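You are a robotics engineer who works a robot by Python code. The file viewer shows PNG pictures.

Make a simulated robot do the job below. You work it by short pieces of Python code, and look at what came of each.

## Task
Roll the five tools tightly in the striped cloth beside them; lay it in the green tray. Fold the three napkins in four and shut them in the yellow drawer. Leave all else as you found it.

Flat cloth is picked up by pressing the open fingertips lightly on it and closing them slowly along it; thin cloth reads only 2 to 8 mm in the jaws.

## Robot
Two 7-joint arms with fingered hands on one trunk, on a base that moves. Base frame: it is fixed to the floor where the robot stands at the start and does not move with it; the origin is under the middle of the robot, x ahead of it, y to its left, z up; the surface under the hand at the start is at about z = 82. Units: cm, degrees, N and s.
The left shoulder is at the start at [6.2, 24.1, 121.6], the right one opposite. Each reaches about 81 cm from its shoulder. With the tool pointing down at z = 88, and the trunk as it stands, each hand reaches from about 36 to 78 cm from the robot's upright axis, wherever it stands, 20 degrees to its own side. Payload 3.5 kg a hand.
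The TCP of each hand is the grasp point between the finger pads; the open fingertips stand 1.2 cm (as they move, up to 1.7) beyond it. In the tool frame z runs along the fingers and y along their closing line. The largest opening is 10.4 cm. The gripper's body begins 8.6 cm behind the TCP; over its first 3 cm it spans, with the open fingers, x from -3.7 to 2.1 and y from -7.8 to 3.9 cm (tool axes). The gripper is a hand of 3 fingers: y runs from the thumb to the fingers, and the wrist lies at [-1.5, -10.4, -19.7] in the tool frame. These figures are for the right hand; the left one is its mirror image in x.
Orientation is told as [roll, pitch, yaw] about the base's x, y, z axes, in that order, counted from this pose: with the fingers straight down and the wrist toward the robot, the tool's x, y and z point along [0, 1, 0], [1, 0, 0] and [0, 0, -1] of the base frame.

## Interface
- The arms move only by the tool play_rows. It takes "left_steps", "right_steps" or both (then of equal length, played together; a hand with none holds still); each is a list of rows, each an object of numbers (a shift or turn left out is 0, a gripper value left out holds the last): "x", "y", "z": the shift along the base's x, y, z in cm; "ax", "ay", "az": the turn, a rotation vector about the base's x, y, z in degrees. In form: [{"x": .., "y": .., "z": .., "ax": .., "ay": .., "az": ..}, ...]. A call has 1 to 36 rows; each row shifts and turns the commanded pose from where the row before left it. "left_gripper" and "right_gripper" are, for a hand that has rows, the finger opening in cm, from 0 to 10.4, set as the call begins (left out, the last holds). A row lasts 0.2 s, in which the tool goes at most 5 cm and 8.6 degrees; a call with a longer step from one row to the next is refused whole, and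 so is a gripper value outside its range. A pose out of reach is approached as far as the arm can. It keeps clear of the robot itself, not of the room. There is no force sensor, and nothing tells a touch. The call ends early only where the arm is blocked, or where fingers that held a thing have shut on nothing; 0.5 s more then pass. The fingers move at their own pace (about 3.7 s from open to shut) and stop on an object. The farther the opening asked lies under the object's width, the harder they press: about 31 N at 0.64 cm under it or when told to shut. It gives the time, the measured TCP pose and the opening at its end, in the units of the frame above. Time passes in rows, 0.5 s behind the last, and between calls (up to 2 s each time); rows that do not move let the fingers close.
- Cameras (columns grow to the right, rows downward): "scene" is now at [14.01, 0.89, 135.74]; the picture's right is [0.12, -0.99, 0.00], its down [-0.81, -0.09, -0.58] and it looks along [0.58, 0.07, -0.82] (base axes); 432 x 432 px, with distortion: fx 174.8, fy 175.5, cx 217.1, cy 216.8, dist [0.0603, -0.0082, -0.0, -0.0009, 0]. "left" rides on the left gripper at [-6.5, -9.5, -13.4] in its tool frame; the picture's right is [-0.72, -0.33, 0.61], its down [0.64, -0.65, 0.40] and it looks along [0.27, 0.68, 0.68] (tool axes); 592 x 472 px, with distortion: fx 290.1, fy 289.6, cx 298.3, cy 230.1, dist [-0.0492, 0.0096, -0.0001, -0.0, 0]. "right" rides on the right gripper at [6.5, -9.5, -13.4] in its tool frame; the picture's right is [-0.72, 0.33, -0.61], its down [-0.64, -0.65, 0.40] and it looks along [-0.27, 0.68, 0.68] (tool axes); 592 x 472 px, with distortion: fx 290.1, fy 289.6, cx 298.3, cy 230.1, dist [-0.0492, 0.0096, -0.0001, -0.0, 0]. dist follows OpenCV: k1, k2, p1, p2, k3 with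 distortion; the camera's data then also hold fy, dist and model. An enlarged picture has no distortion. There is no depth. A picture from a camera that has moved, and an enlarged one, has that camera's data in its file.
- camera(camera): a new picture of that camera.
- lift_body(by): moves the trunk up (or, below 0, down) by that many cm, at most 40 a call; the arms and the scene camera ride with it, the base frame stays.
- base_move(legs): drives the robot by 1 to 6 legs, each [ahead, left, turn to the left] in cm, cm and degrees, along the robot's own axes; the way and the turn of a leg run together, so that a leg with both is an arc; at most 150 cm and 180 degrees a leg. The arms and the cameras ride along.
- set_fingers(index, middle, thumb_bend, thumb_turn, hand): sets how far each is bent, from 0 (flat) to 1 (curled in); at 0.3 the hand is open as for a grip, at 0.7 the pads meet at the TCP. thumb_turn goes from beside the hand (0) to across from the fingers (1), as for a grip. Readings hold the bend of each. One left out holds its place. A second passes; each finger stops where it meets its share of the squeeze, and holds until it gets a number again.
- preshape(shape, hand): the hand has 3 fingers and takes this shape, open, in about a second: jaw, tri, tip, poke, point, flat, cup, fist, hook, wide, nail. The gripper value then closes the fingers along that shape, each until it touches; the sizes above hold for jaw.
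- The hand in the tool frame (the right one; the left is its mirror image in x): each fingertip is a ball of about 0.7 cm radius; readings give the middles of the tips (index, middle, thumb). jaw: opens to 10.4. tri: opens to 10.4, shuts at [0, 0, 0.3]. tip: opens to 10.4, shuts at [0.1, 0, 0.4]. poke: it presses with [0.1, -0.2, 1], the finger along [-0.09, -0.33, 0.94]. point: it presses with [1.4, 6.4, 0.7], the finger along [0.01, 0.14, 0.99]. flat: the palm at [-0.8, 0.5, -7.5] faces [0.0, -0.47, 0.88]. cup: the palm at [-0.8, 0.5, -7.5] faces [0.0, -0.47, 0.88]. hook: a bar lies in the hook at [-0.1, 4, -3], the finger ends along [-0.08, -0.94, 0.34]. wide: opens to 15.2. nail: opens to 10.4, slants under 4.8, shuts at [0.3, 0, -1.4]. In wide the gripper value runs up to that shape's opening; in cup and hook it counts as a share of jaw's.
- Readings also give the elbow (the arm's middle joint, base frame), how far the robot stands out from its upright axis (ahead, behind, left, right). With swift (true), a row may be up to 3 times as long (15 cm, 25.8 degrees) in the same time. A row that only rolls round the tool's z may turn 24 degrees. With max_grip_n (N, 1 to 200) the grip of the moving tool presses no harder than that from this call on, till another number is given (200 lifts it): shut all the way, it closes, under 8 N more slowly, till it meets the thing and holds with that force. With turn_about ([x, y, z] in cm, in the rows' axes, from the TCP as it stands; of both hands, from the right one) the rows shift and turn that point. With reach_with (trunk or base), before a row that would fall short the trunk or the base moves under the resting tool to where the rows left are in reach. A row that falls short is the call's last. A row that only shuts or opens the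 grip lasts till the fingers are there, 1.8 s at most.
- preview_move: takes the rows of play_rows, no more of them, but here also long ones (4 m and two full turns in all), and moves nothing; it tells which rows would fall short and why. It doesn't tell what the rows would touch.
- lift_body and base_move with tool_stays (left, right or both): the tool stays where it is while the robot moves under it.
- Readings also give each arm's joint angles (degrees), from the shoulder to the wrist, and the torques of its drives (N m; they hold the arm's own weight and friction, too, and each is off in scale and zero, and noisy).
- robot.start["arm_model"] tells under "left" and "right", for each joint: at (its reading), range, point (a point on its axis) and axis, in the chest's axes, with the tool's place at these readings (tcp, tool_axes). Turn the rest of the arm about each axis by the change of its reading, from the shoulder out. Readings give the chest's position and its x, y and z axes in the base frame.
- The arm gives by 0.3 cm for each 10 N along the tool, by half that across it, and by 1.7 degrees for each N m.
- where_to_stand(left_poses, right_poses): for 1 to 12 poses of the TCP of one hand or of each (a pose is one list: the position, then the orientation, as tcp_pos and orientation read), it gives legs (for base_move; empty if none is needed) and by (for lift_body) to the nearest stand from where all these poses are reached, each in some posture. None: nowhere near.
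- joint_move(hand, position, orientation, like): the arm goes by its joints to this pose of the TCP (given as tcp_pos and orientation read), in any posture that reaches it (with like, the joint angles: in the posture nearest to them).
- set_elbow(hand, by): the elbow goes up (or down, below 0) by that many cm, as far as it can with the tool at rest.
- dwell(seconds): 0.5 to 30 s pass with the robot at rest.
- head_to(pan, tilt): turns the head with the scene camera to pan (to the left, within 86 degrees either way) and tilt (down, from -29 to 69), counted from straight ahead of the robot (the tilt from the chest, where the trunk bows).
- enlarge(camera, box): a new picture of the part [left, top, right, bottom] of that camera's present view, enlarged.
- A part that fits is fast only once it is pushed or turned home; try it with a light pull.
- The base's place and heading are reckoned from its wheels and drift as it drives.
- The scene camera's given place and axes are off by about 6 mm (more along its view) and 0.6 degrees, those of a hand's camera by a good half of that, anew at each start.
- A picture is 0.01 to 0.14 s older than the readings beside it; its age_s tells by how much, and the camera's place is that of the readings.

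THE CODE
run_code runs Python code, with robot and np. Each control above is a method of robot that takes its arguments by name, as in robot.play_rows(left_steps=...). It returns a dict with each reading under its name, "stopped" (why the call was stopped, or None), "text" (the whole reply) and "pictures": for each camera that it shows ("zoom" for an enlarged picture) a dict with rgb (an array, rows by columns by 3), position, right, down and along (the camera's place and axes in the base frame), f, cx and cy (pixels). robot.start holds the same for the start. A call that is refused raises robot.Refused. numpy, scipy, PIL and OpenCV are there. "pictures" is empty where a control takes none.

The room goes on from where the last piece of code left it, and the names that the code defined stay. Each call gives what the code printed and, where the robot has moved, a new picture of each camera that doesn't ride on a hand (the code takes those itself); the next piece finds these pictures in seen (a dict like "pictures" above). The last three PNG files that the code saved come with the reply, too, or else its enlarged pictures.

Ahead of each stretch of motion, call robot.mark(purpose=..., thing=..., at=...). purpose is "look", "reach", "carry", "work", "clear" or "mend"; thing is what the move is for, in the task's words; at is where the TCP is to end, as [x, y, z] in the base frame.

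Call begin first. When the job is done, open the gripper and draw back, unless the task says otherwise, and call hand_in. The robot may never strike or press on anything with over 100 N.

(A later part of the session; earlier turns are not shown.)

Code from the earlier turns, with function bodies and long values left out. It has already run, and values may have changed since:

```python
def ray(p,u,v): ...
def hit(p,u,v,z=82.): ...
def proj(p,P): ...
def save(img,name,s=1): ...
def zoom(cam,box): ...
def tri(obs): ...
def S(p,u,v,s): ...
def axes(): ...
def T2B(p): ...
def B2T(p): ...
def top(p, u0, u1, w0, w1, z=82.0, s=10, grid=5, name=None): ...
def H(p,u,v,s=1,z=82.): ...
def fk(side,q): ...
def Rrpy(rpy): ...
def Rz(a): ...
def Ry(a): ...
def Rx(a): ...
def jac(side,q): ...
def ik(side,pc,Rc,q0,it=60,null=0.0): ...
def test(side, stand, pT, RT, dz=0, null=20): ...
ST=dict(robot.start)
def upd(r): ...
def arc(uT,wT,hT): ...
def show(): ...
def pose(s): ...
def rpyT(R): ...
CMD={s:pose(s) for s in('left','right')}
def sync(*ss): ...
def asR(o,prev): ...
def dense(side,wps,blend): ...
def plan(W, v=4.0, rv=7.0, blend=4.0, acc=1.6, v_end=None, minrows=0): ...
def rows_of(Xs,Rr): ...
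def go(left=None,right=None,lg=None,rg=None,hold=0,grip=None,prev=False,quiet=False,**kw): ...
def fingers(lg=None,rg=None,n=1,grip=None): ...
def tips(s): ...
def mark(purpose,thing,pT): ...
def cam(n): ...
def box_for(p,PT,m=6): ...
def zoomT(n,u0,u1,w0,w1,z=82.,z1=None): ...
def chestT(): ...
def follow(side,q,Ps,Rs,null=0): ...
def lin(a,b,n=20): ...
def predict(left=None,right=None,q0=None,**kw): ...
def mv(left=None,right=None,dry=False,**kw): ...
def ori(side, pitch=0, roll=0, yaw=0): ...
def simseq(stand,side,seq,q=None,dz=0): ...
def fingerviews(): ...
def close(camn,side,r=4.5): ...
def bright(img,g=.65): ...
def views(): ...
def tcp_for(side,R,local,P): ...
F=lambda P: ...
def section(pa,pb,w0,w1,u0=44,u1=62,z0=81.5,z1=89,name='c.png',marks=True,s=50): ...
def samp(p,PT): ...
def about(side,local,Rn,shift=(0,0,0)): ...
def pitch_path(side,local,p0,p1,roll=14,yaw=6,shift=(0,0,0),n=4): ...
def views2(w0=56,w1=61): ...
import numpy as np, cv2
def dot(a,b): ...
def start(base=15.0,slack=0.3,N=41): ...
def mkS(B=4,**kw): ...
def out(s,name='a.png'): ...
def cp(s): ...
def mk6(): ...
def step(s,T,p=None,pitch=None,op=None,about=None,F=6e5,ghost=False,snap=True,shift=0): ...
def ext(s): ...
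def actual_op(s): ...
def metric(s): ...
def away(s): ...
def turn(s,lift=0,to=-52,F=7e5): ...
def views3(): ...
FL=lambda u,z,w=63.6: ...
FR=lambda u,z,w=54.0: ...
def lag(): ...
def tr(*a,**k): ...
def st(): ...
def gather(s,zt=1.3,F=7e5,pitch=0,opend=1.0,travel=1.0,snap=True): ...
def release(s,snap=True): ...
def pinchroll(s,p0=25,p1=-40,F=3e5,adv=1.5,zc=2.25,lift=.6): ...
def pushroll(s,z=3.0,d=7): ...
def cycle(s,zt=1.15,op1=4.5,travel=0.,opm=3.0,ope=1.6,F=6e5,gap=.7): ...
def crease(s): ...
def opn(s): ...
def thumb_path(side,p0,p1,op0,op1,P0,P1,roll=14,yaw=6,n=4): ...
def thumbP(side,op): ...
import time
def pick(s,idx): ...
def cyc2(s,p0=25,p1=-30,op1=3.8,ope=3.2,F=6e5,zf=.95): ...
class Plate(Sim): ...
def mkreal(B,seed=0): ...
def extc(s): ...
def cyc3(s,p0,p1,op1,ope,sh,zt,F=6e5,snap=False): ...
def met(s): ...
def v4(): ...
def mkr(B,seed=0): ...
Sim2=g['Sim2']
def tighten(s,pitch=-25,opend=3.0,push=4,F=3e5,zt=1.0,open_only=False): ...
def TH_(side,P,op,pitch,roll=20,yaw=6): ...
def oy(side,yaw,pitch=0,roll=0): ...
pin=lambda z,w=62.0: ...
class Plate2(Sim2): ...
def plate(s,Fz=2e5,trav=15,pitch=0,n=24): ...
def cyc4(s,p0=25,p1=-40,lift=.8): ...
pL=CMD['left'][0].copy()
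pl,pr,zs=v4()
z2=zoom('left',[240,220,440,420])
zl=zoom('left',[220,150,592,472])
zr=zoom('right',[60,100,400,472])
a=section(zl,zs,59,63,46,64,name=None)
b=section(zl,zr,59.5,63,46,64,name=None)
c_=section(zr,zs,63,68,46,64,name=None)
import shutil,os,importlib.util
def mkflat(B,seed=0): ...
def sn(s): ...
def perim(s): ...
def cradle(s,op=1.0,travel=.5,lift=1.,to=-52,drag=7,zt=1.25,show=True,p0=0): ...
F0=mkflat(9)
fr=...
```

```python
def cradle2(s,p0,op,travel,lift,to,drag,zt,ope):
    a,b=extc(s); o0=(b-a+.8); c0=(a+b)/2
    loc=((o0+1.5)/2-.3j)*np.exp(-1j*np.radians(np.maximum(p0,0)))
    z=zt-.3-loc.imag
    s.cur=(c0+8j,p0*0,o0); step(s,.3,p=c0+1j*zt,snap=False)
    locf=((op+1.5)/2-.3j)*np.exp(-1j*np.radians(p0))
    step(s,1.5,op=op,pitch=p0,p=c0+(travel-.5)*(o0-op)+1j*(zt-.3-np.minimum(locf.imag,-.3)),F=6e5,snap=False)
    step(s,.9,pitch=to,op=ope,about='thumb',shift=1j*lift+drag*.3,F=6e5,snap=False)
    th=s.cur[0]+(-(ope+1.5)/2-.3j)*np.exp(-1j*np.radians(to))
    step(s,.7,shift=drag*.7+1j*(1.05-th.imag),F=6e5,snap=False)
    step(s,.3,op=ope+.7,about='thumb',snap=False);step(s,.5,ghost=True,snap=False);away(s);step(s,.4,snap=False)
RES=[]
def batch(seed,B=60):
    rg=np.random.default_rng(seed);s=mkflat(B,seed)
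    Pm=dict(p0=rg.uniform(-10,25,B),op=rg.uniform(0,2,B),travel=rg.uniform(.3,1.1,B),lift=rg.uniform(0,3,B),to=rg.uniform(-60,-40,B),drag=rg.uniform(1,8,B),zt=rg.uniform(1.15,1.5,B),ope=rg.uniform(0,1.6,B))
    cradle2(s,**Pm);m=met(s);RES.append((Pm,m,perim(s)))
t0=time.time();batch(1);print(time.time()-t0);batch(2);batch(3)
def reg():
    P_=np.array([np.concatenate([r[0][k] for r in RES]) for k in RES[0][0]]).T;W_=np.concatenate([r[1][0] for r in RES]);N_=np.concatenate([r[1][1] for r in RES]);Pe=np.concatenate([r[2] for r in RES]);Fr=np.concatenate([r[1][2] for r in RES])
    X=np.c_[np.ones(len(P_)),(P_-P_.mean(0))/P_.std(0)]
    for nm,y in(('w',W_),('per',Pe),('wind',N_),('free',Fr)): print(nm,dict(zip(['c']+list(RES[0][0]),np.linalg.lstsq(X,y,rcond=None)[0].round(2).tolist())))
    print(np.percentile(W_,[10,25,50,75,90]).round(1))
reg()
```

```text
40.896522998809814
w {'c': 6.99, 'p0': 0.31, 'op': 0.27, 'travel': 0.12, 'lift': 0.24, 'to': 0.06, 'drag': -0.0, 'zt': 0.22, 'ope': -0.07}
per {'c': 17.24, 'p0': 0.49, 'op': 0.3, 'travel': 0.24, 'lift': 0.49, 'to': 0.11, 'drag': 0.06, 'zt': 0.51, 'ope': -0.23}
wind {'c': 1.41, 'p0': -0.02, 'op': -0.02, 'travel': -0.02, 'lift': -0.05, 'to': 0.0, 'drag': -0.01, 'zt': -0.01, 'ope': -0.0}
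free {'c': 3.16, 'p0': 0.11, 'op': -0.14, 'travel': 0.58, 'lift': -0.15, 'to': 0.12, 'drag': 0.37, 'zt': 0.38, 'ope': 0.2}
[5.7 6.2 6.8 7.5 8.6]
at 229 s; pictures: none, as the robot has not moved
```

```python
B=40;s=mkflat(B,7);one=np.ones(B);g_=np.arange(B)%4
Pm=dict(p0=np.where(g_==1,-10,0.),op=.3*one,travel=np.where(g_==2,.3,np.where(g_==3,.8,.55)),lift=0*one,to=-54*one,drag=3*one,zt=1.17*one,ope=.9*one)
for it in range(2):
    cradle2(s,**Pm);m=met(s);pe=perim(s)
    for k in range(4): print(it,k,np.sort(m[0][g_==k]).round(1),'per',np.median(pe[g_==k]).round(1),'wind',np.median(m[1][g_==k]).round(2),'free',np.median(m[2][g_==k]).round(1))
    s.fr=[];sn(s);im=s.fr[0];W=150;save(np.vstack([np.hstack([im[:,i*W:(i+1)*W] for i in range(k,B,4)]) for k in range(4)]),'ab'[it]+'.png',1)
```

```text
0 0 [5.5 6.5 6.5 6.5 6.7 7.  7.3 7.3 7.4 7.8] per 17.0 wind 1.34 free -0.1
0 1 [5.4 6.2 6.2 6.5 6.7 6.8 7.1 7.1 8.1 9.9] per 16.8 wind 1.39 free -0.2
0 2 [6.1 6.4 6.5 6.8 7.  7.4 7.7 8.2 8.3 9.5] per 17.6 wind 1.37 free -0.6
0 3 [5.2 5.9 6.3 6.5 6.9 7.  7.2 7.7 7.8 7.8] per 16.7 wind 1.38 free 0.3
1 0 [ 5.7  6.3  6.3  6.5  6.7  6.9  7.1  7.5  8.3 10.3] per 17.1 wind 1.12 free -5.3
1 1 [4.8 5.1 5.4 5.5 6.  6.2 6.5 6.8 7.7 8.9] per 17.0 wind 1.23 free -5.6
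1 2 [ 4.5  5.6  5.6  5.9  6.   6.5  6.9  7.  10.  10.4] per 17.8 wind 1.07 free -6.0
1 3 [5.5 6.  6.1 6.2 6.9 7.4 7.5 7.6 7.9 9.9] per 17.3 wind 1.12 free -5.1
at 229 s; pictures: a.png, b.png
```

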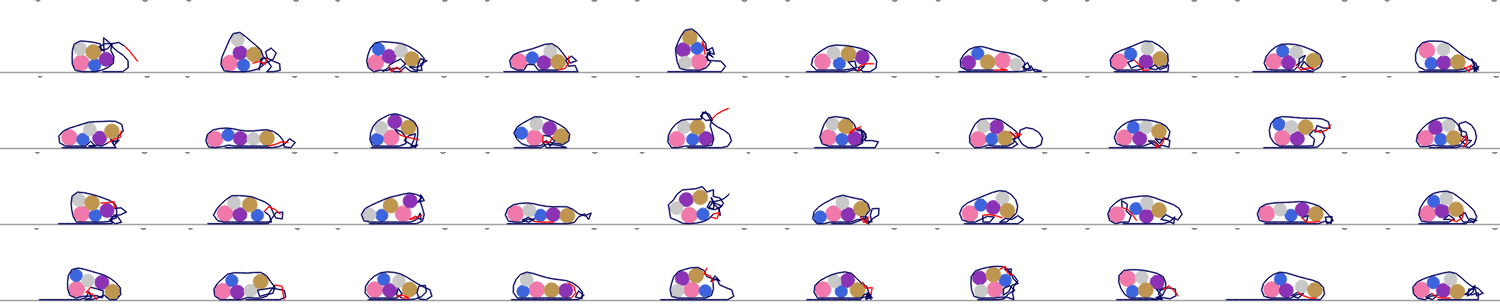

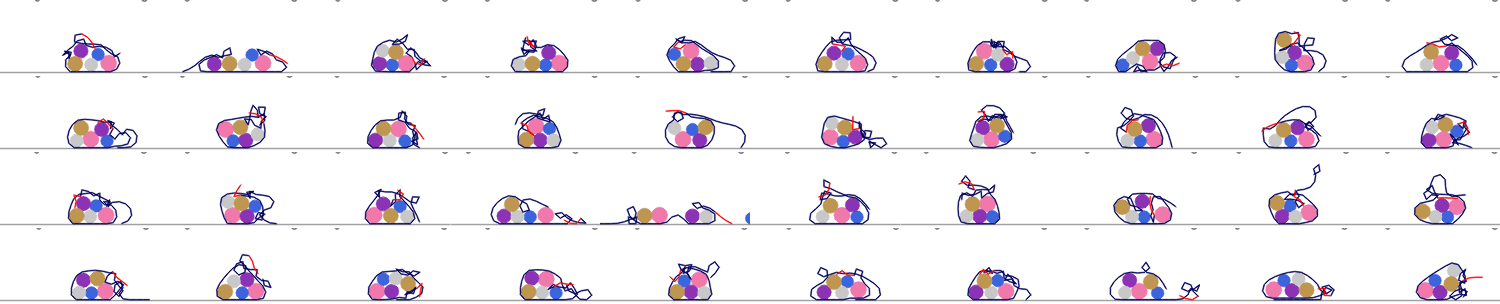

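```python
oL=ori('left',0,14,6);oR=ori('right',0,14,6)
pR=CMD['right'][0].copy();pL=CMD['left'][0].copy()
mark('mend','striped cloth roll',(55,58.5,83.4))
tr(left=[(pL+[0,-.7,0],None),((55.6,63.2,87.6),oL)],right=[(pR+[-.2,0,2.0],None),((54.6,54.0,87.3),oR)],lg=9.0,rg=9.2,grip=12,v=1.1,rv=4,acc=.5,blend=1,hold=1,quiet=True);st()
pl,pr,zs=v4();zl=zoom('left',[220,120,592,472]);zr=zoom('right',[0,120,380,472])
save(np.hstack([bright(zl['rgb'],.7),bright(zr['rgb'],.7)]),'a.png',1.3)
save(np.vstack([section(zl,zr,w,w+3.8,46,64,name=None) for w in (55,58.5,61.5)]),'b.png')
```

```text
9.31 9.32 [0.0, 0.07] [[60.71, 87.33], [60.9, 86.91], [50.18, 87.29]] [[59.77, 87.11], [59.95, 86.63], [49.19, 87.09]] None
at 231 s; pictures: scene, c.png, a.png, b.png
```

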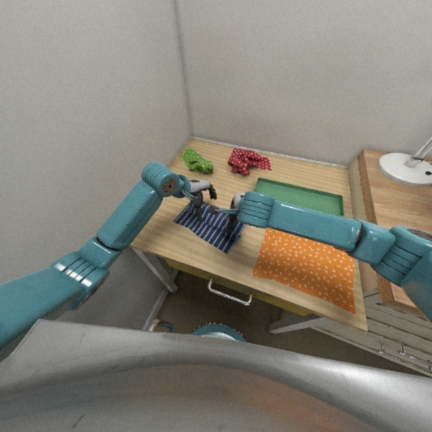

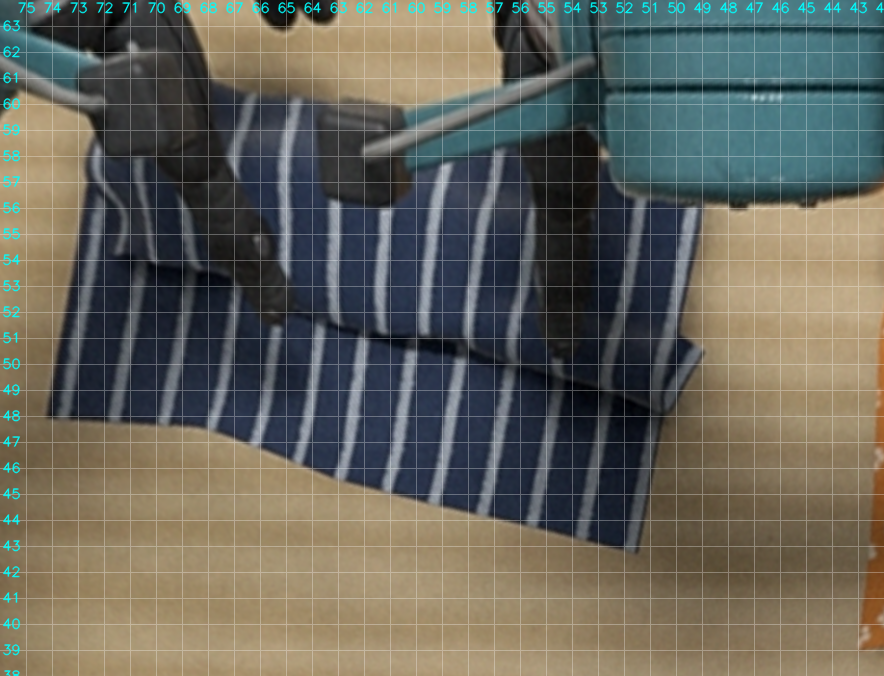

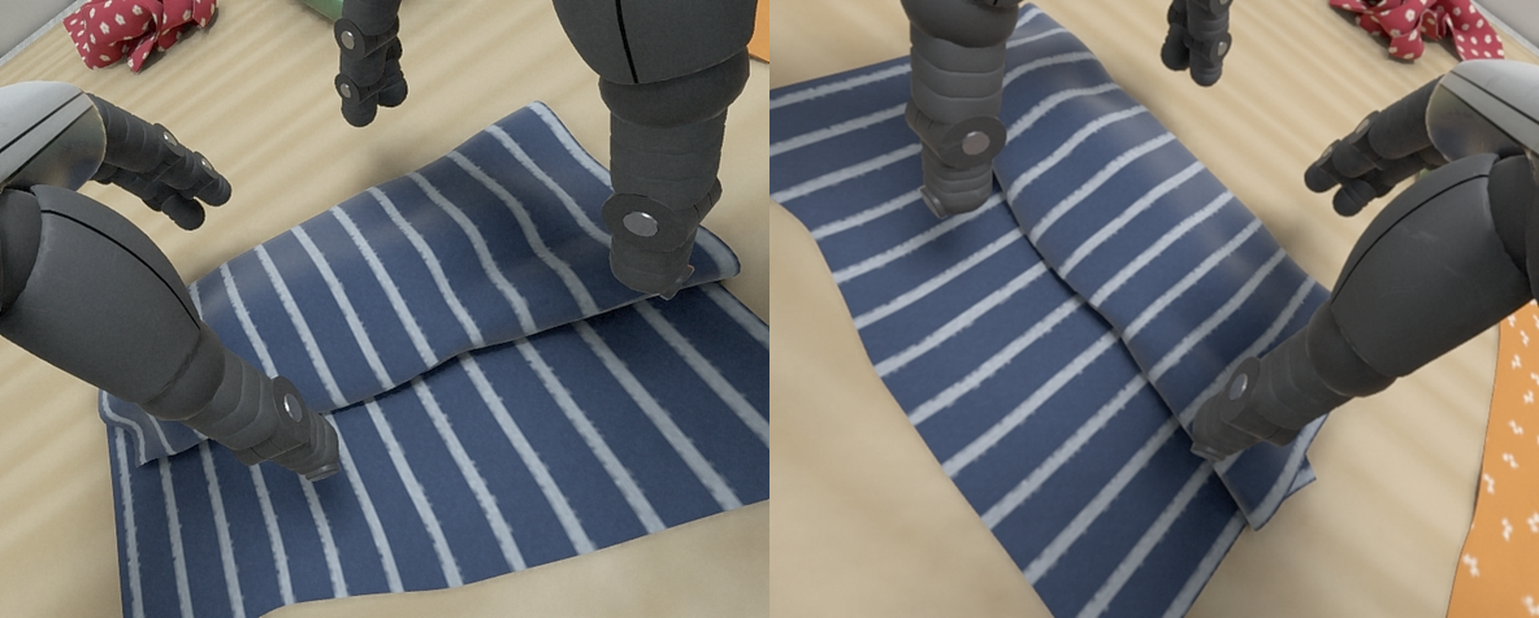

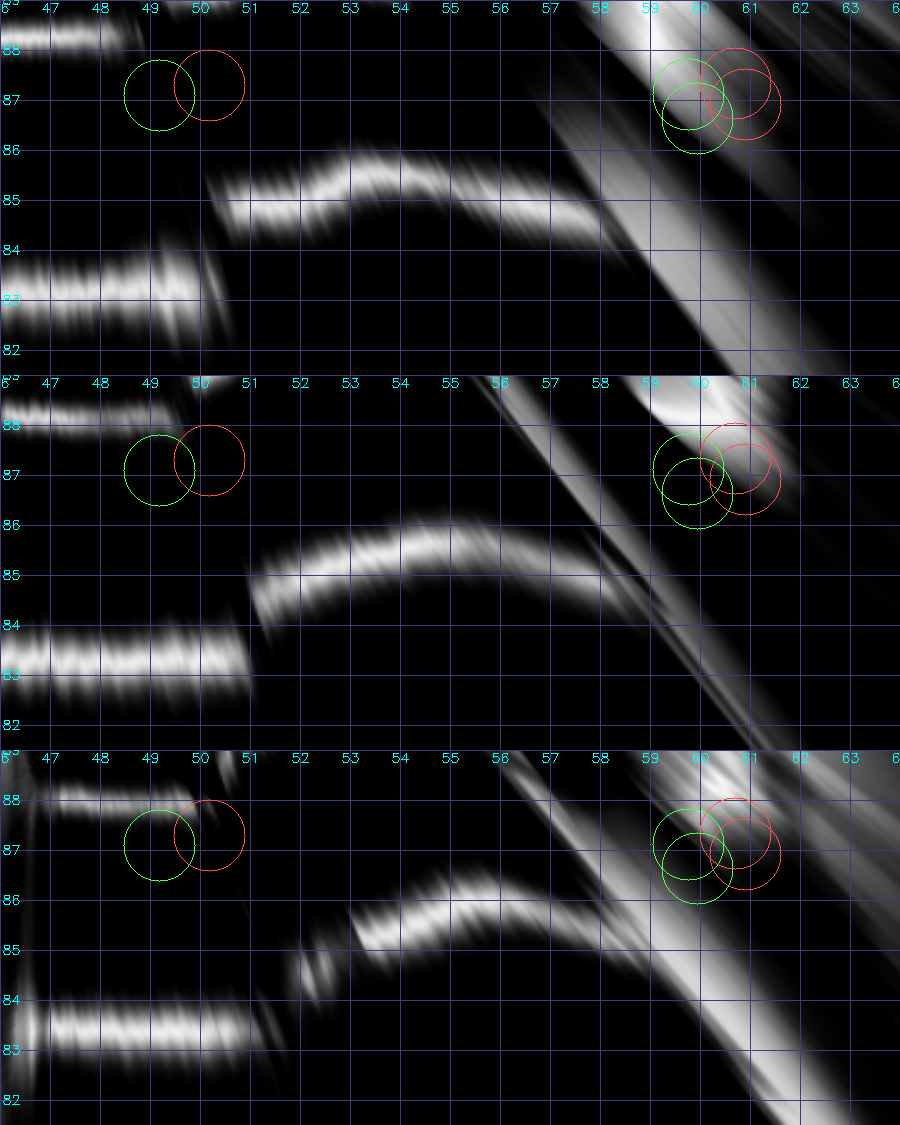

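```python
oL=ori('left',-.8,16,6);oR=ori('right',-.8,16,6)
mark('work','striped cloth roll',(57,59.4,83.4))
tr(left=[((55.65,63.4,83.46),oL)],right=[((54.2,55.4,83.42),oR)],v=1.4,acc=.5,quiet=True);st()
tr(left=[((56.5,63.4,83.46),oL)],right=[((55.8,55.4,83.42),oR)],lg=4.6,rg=4.6,grip=8,v=.2,acc=.2,quiet=True);st()
pl,pr,zs=v4()
```

```text
9.29 9.32 [0.06, 0.06] [[60.83, 83.36], [60.91, 82.92], [50.31, 83.12]] [[59.35, 83.3], [59.53, 82.78], [48.77, 83.13]] None
4.08 4.15 [0.06, 0.12] [[58.9, 83.33], [59.06, 82.89], [53.44, 83.16]] [[58.43, 83.38], [58.47, 82.97], [52.92, 83.2]] None
at 235 s; pictures: scene, c.png, a.png
```

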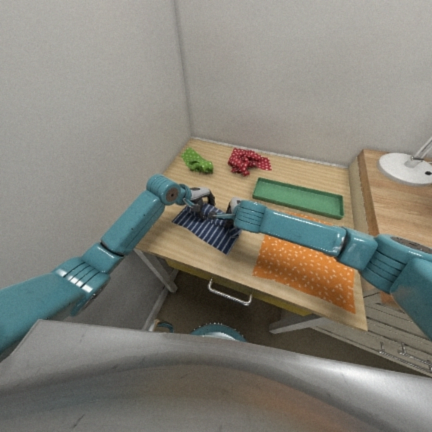

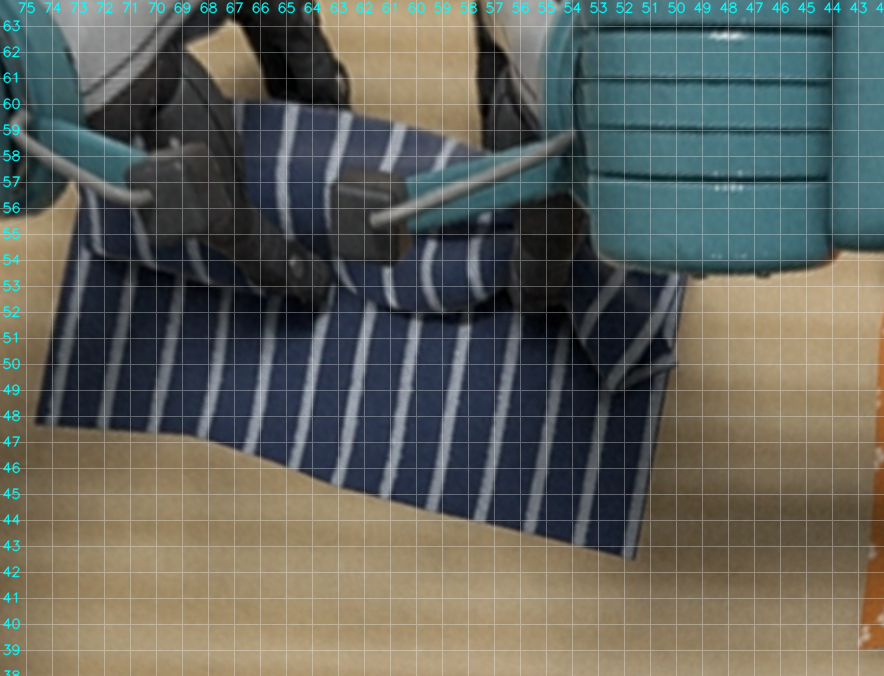

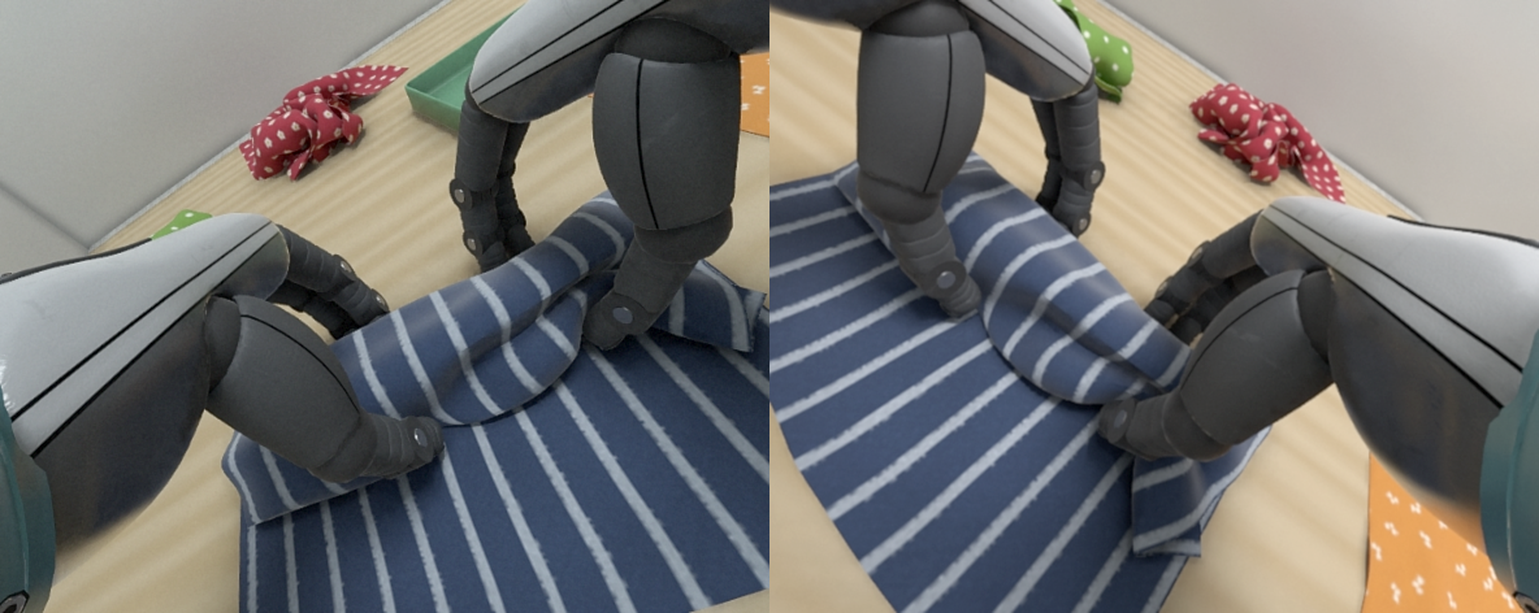

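```python
oL=ori('left',-1.5,16,6);oR=ori('right',-1.5,16,6)
tr(left=[((57.0,63.4,83.46),oL)],right=[((56.8,55.4,83.42),oR)],lg=.6,rg=.6,grip=8,v=.14,acc=.2,hold=2,quiet=True);st()
pl,pr,zs=v4();section(pl,pr,57.5,61.5,48,64,name='b.png')
```

```text
3.67 3.64 [0.21, 0.37] [[59.16, 83.5], [59.37, 83.12], [54.14, 83.33]] [[58.85, 83.63], [59.13, 83.23], [54.0, 83.52]] None
at 238 s; pictures: scene, c.png, a.png, b.png
```

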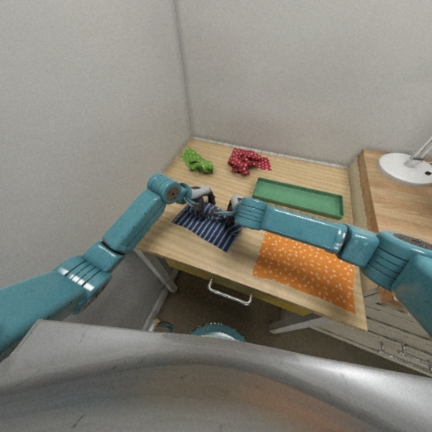

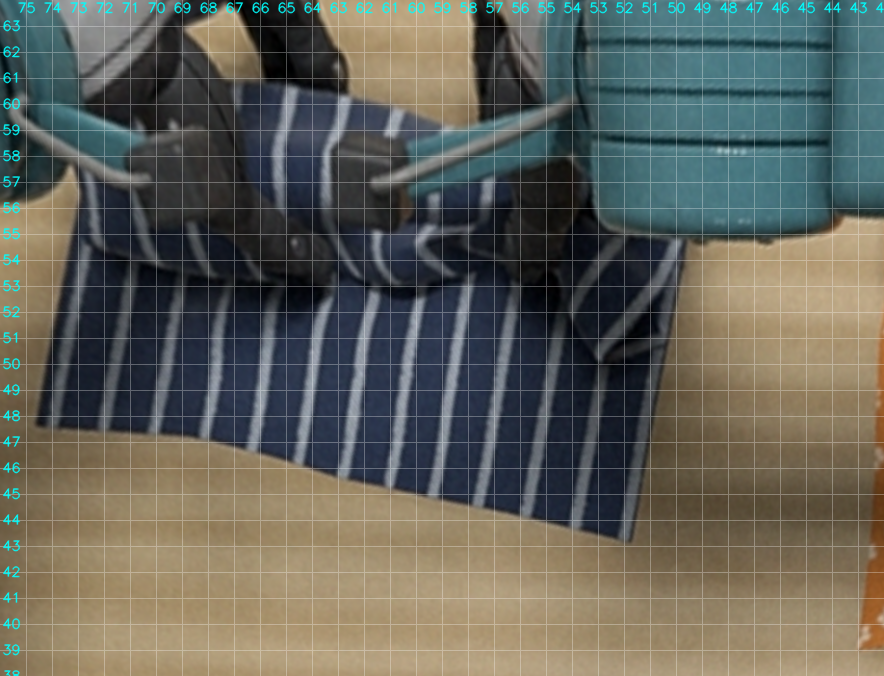

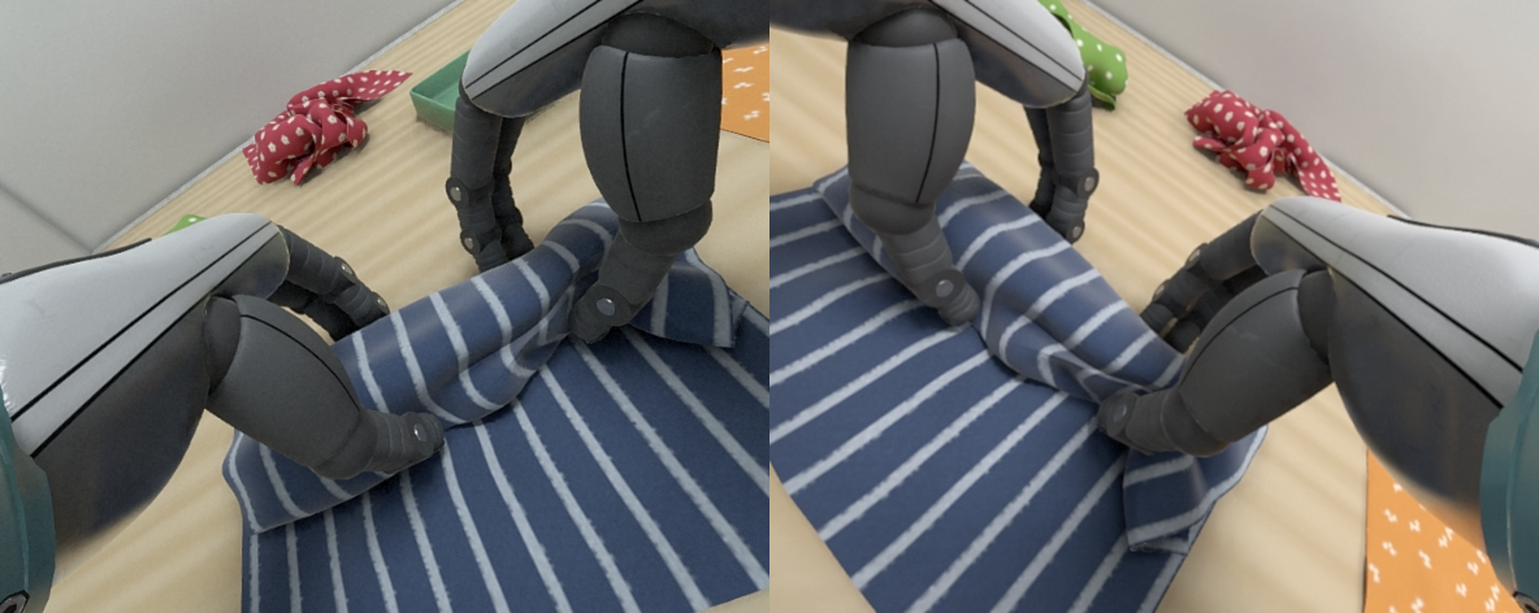

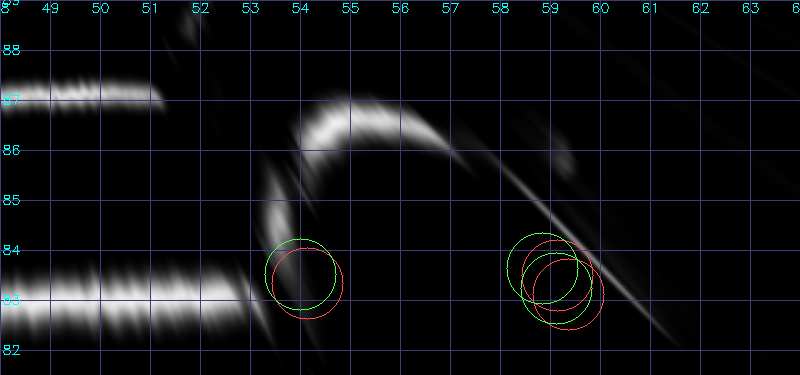

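```python
PL=thumbP('left',3.65);PR=thumbP('right',3.65);print(PL,PR)
a=thumb_path('left',-1.5,-26,3.65,2.9,PL,[PL[0]+.3,PL[1],83.1],roll=16);b=thumb_path('right',-1.5,-26,3.65,2.9,PR,[PR[0]+.5,PR[1],83.05],roll=16)
tr(a,b,lg=.8,rg=.8,grip=6,rv=5,quiet=True);st()
pl,pr,zs=v4();section(pl,pr,57.5,61.5,48,64,name='b.png')
```

```text
[54.43889192 63.58692258 83.10445766] [54.23889192 55.21307742 83.06445766]
2.9 2.6 [-0.03, 0.17] [[58.23, 84.9], [58.78, 84.59], [54.61, 83.05]] [[58.21, 84.98], [58.42, 84.82], [55.14, 83.57]] None
at 241 s; pictures: scene, c.png, a.png, b.png
```

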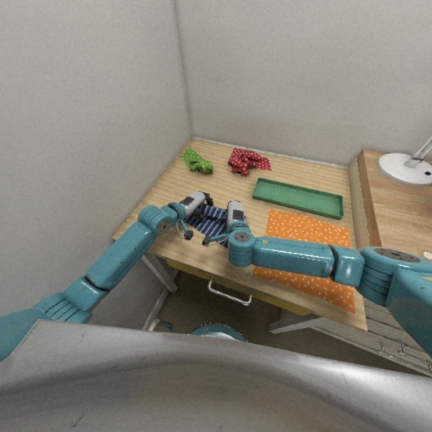

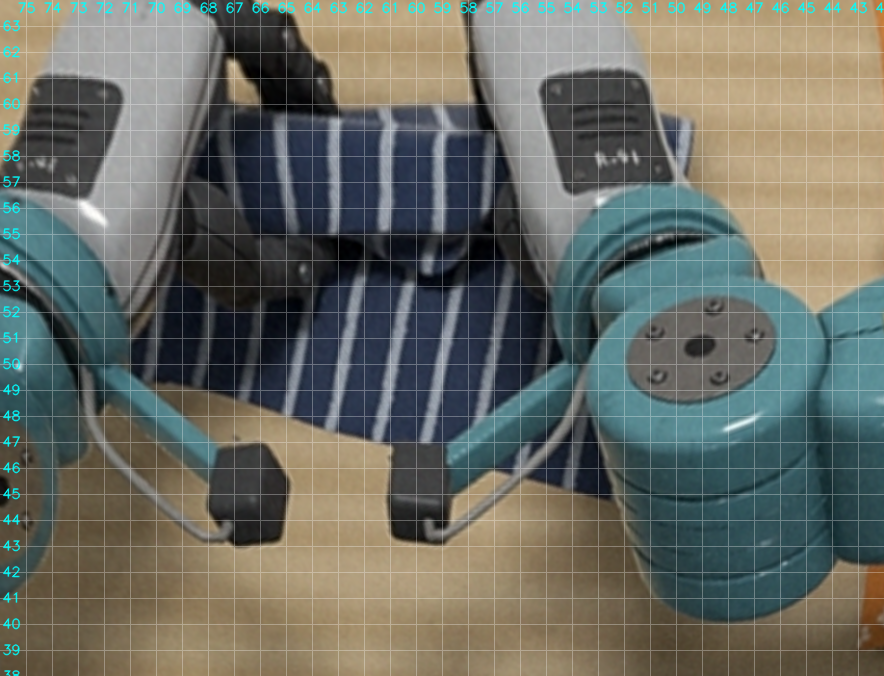

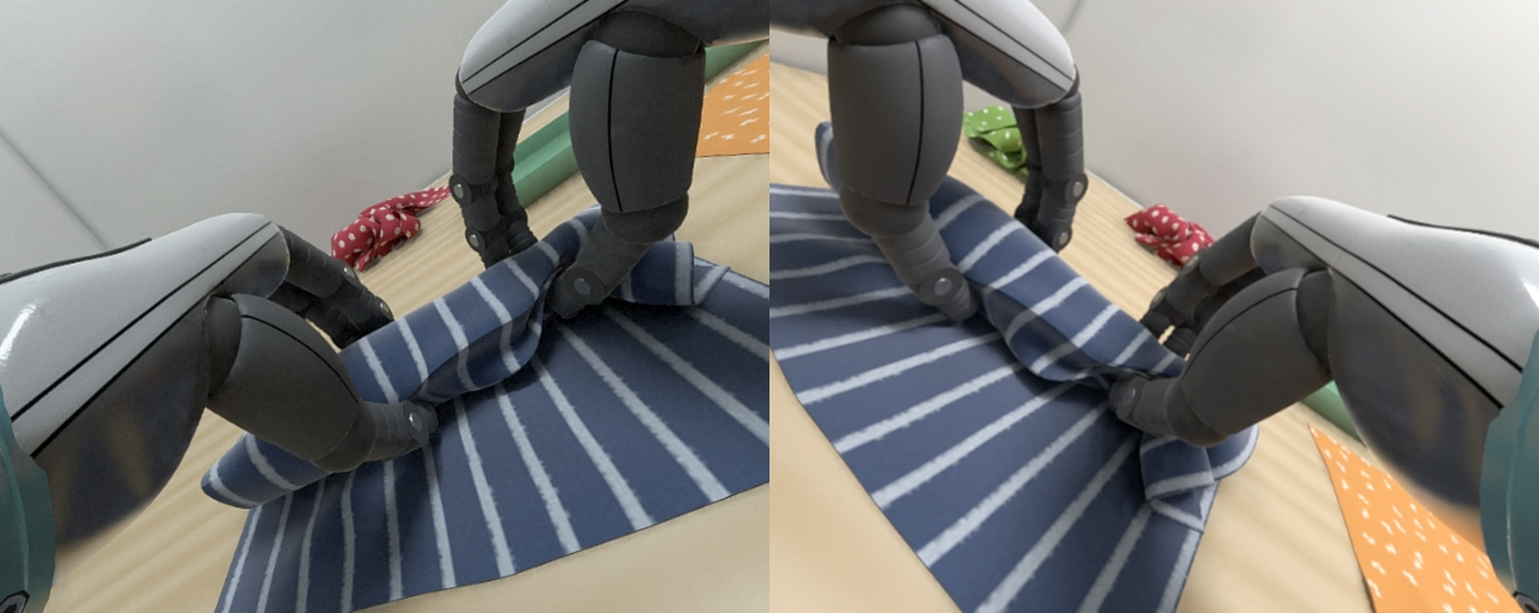

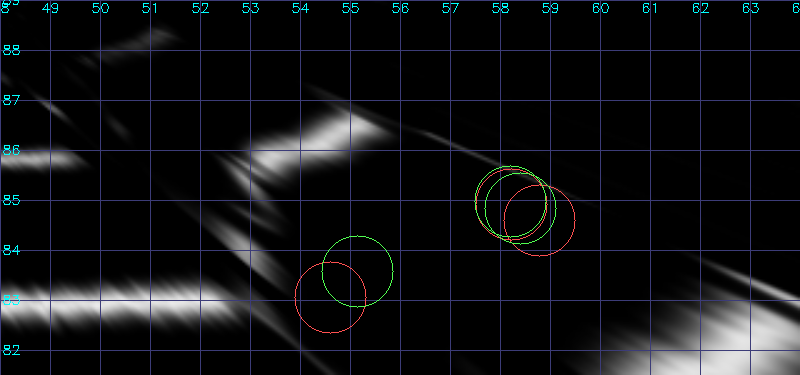

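```python
def thumbz(s,z):
    p,a,o=s.cur; th=p+(-(o+1.5)/2-.3j)*np.exp(-1j*np.radians(a)); return 1j*(z-th.imag)
def gath(s,op=3.5,travel=.85,zt=1.4):
    a,b=extc(s); o0=b-a+.6; c0=(a+b)/2
    s.cur=(c0+8j,0.,o0); step(s,.3,p=c0+1j*zt,snap=False); step(s,1.2,op=op,about='thumb',shift=travel*(o0-op),F=6e5,snap=False)
def fin(s,ope):
    step(s,.3,op=ope+.7,about='thumb',snap=False);step(s,.5,ghost=True,snap=False);away(s);step(s,.4,snap=False);sn(s)
def rep(nm,s):
    m=met(s);print(nm,np.sort(m[0]).round(1),'per',np.median(perim(s)).round(1),'wind',np.median(m[1]).round(2),'free',np.median(m[2]).round(1))
F0=mkflat(10,11);gath(F0);sn(F0);fr=F0.fr
for nm,opm,ope in(('A3.2',3.4,3.0),('A2',3.0,2.0)):
    s=cp(F0);step(s,.2,shift=thumbz(s,.8),snap=False);step(s,.6,pitch=-26,op=opm,about='thumb',snap=False);sn(s);step(s,.6,pitch=-54,op=ope,about='thumb',snap=False);sn(s);fin(s,ope);rep(nm,s);fr+=s.fr
s=cp(F0);step(s,.6,pitch=-26,op=2.7,about='thumb',shift=.4,snap=False);sn(s);Bs=cp(s)
step(s,.2,shift=thumbz(s,.8),snap=False);step(s,.6,pitch=-54,op=2.,about='thumb',snap=False);sn(s);fin(s,2.);rep('B',s);fr+=s.fr
save(np.vstack(fr),'a.png',1)
```

```text
A3.2 [4.9 5.1 5.6 6.  6.3 6.4 6.4 6.7 6.8 7.5] per 15.5 wind 1.41 free 7.0
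A2 [5.1 5.8 5.9 6.3 6.3 6.4 6.6 6.8 6.8 7. ] per 15.8 wind 1.44 free 5.5
B [5.1 5.5 6.  6.2 6.3 6.3 6.5 6.8 7.  7.3] per 15.7 wind 1.46 free 5.2
at 241 s; pictures: a.png
```

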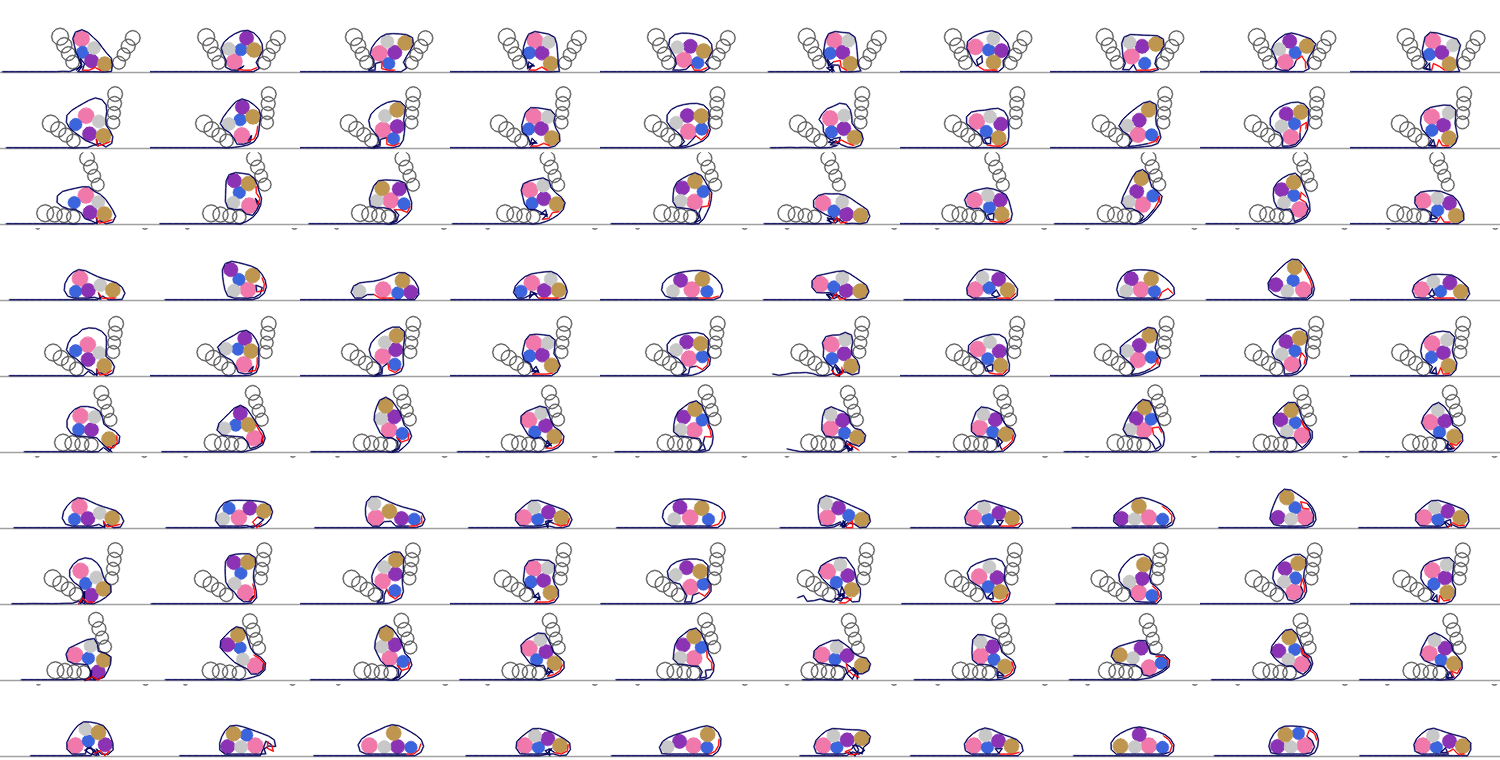

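```python
def fixth(side,z):
    t=tips(side)[2]; p,R=pose(side); loc=np.array(ST[side+'_fingertips'][2]); pc,Rc=CMD[side]; P=pc+Rc@loc; P[2]=z; return loc,P
def rot_th(p0,p1,zl,zr,roll=16,sh=0):
    o=[]
    for side,z in(('left',zl),('right',zr)):
        loc,P=fixth(side,z); w=[]
        for t in np.linspace(0,1,4): 
            Rn=ori(side,p0+(p1-p0)*t,roll,6); w.append((tcp_for(side,Rn,loc,P+[sh*t,0,0]),Rn))
        o.append(w)
    return o
a,b=rot_th(-26,-40,82.72,82.65)
tr(a,b,lg=1.6,rg=1.6,grip=6,rv=4,v=.5,blend=.1,quiet=True);st()
a,b=rot_th(-40,-54,82.72,82.65)
mv(a,b,dry=True)
tr(a,b,rv=4,v=.5,blend=.1,quiet=True);st()
pl,pr,zs=v4();section(pl,pr,57.5,61.5,48,64,name='b.png')
```

```text
2.06 1.94 [-0.06, 0.06] [[57.41, 85.15], [57.7, 84.8], [54.88, 82.94]] [[57.38, 84.68], [57.91, 84.43], [55.37, 82.89]] None
left q [  9.  22. -31.  93.  22.   7.   3.] elb end [ 9. 78. 93.] max w 78.2 min z 93.3 err 0.0
right q [  50.   11. -104.   84.  -50.  -86.  116.] elb end [39. 22. 99.] max w 22.4 min z 99.1 err 0.0
5 rows: every row is in reach
left fingertips at the last pose, as now bent (base frame): [[82.4, 18.9, 85.4], [83.7, 20.1, 85.3], [81.3, 20.8, 82.8]]
right fingertips at the last pose, as now bent (base frame): [[78.8, 13.7, 84.9], [78.4, 12.0, 84.9], [77.1, 13.9, 82.7]]
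1.92 1.82 [-0.0, 0.07] [[56.9, 85.48], [57.19, 85.2], [54.79, 82.89]] [[56.87, 84.95], [57.44, 84.78], [55.38, 82.78]] None
at 246 s; pictures: scene, c.png, a.png, b.png
```

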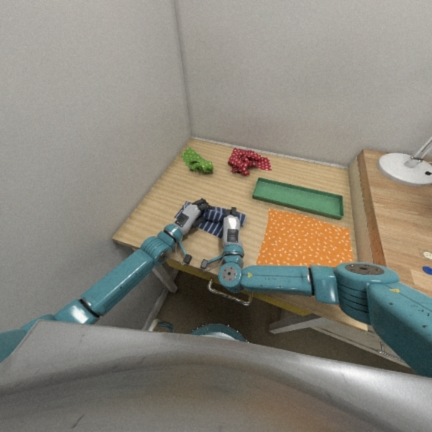

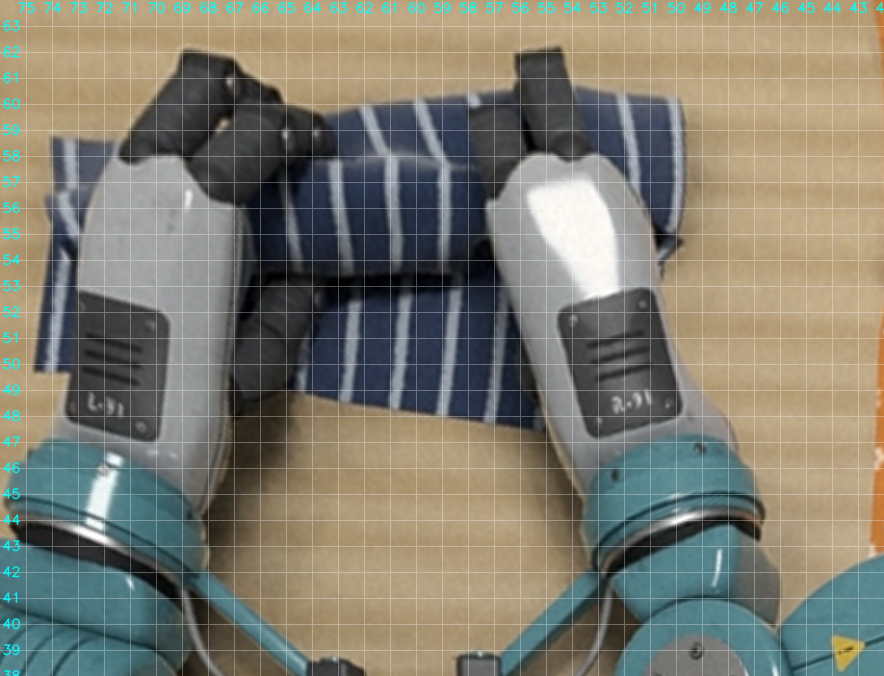

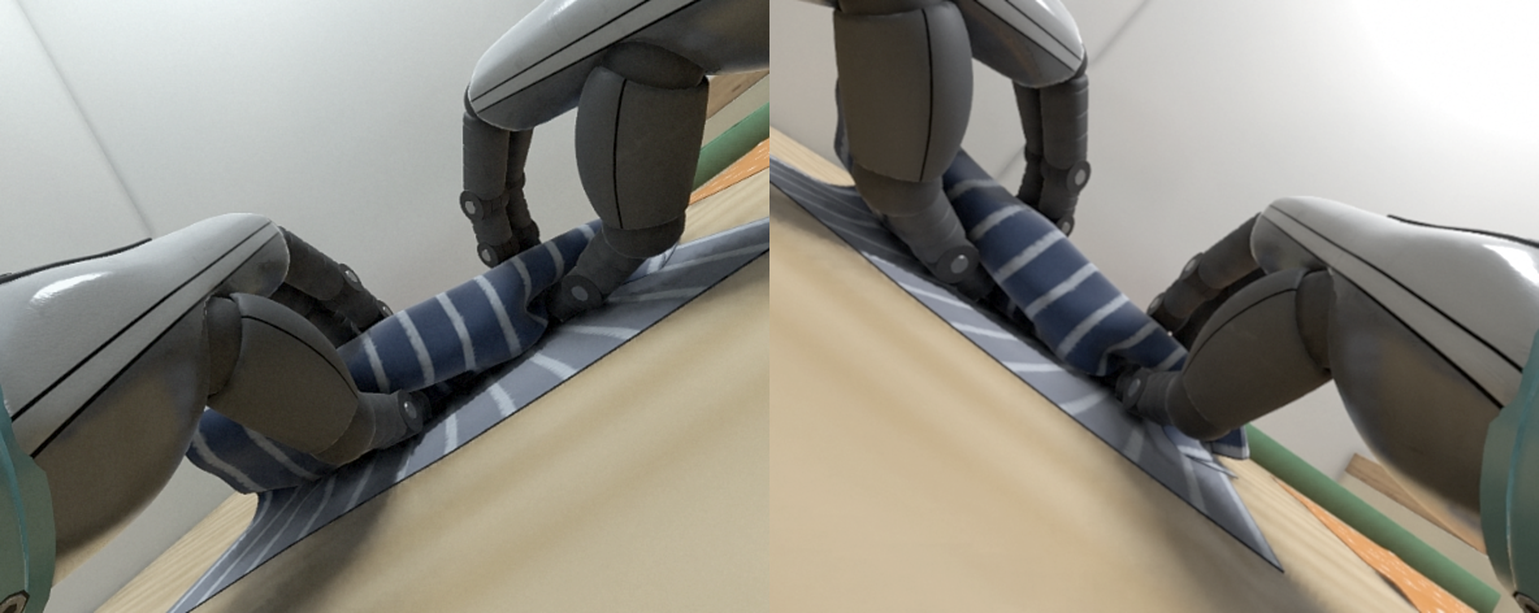

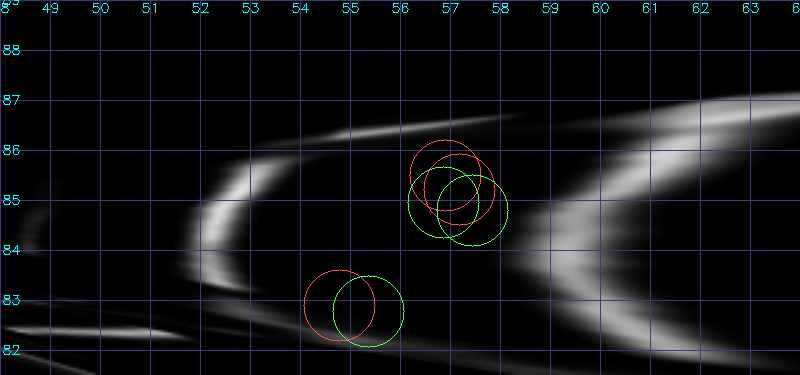

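```python
PL=tips('left')[2].copy();PR=tips('right')[2].copy();print(PL,PR)
def seq(side,P,u1):
    w=P[1]
    return [TH_(side,(P[0]-.5,w,83.1),3.6,-45,16),TH_(side,(P[0]-1.6,w,83.25),5.6,-33,16),TH_(side,(u1+.6,w,83.3),7.6,-22,16),TH_(side,(u1,w,83.3),9.2,-14,16)]
a=seq('left',PL,51.0);b=seq('right',PR,51.2)
mv(a,b,dry=True,rv=3.2,v=.6,blend=.5)
mark('mend','striped cloth roll',(56.5,59.4,83.4))
tr(a,b,lg=9.2,rg=9.2,grip=12,rv=3.2,v=.6,blend=.5,quiet=True);st()
pl,pr,zs=v4();save(np.vstack([section(pl,pr,w,w+3.8,46,64,name=None) for w in (56.5,59.5)]),'b.png')
```

```text
[54.79453672 63.5095003  82.88929735] [55.37625873 55.41849231 82.77747939]
left q [ 23.  18. -27. 102.  28. -55.  14.] elb end [16. 78. 94.] max w 78.2 min z 93.2 err 0.0
right q [ 56.  17. -84. 100.  -1. -76.  98.] elb end [ 42.  20. 103.] max w 22.3 min z 99.0 err 0.0
13 rows: every row is in reach
left fingertips at the last pose, as now bent (base frame): [[82.9, 18.1, 85.0], [83.7, 19.6, 84.6], [80.8, 20.6, 84.3]]
right fingertips at the last pose, as now bent (base frame): [[79.6, 13.7, 85.1], [78.9, 12.3, 84.7], [77.2, 14.5, 84.4]]
9.02 9.18 [-0.01, 0.08] [[61.02, 85.9], [61.42, 85.47], [51.23, 83.34]] [[61.34, 85.97], [61.72, 85.52], [51.21, 83.4]] None
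at 250 s; pictures: scene, c.png, a.png, b.png
```

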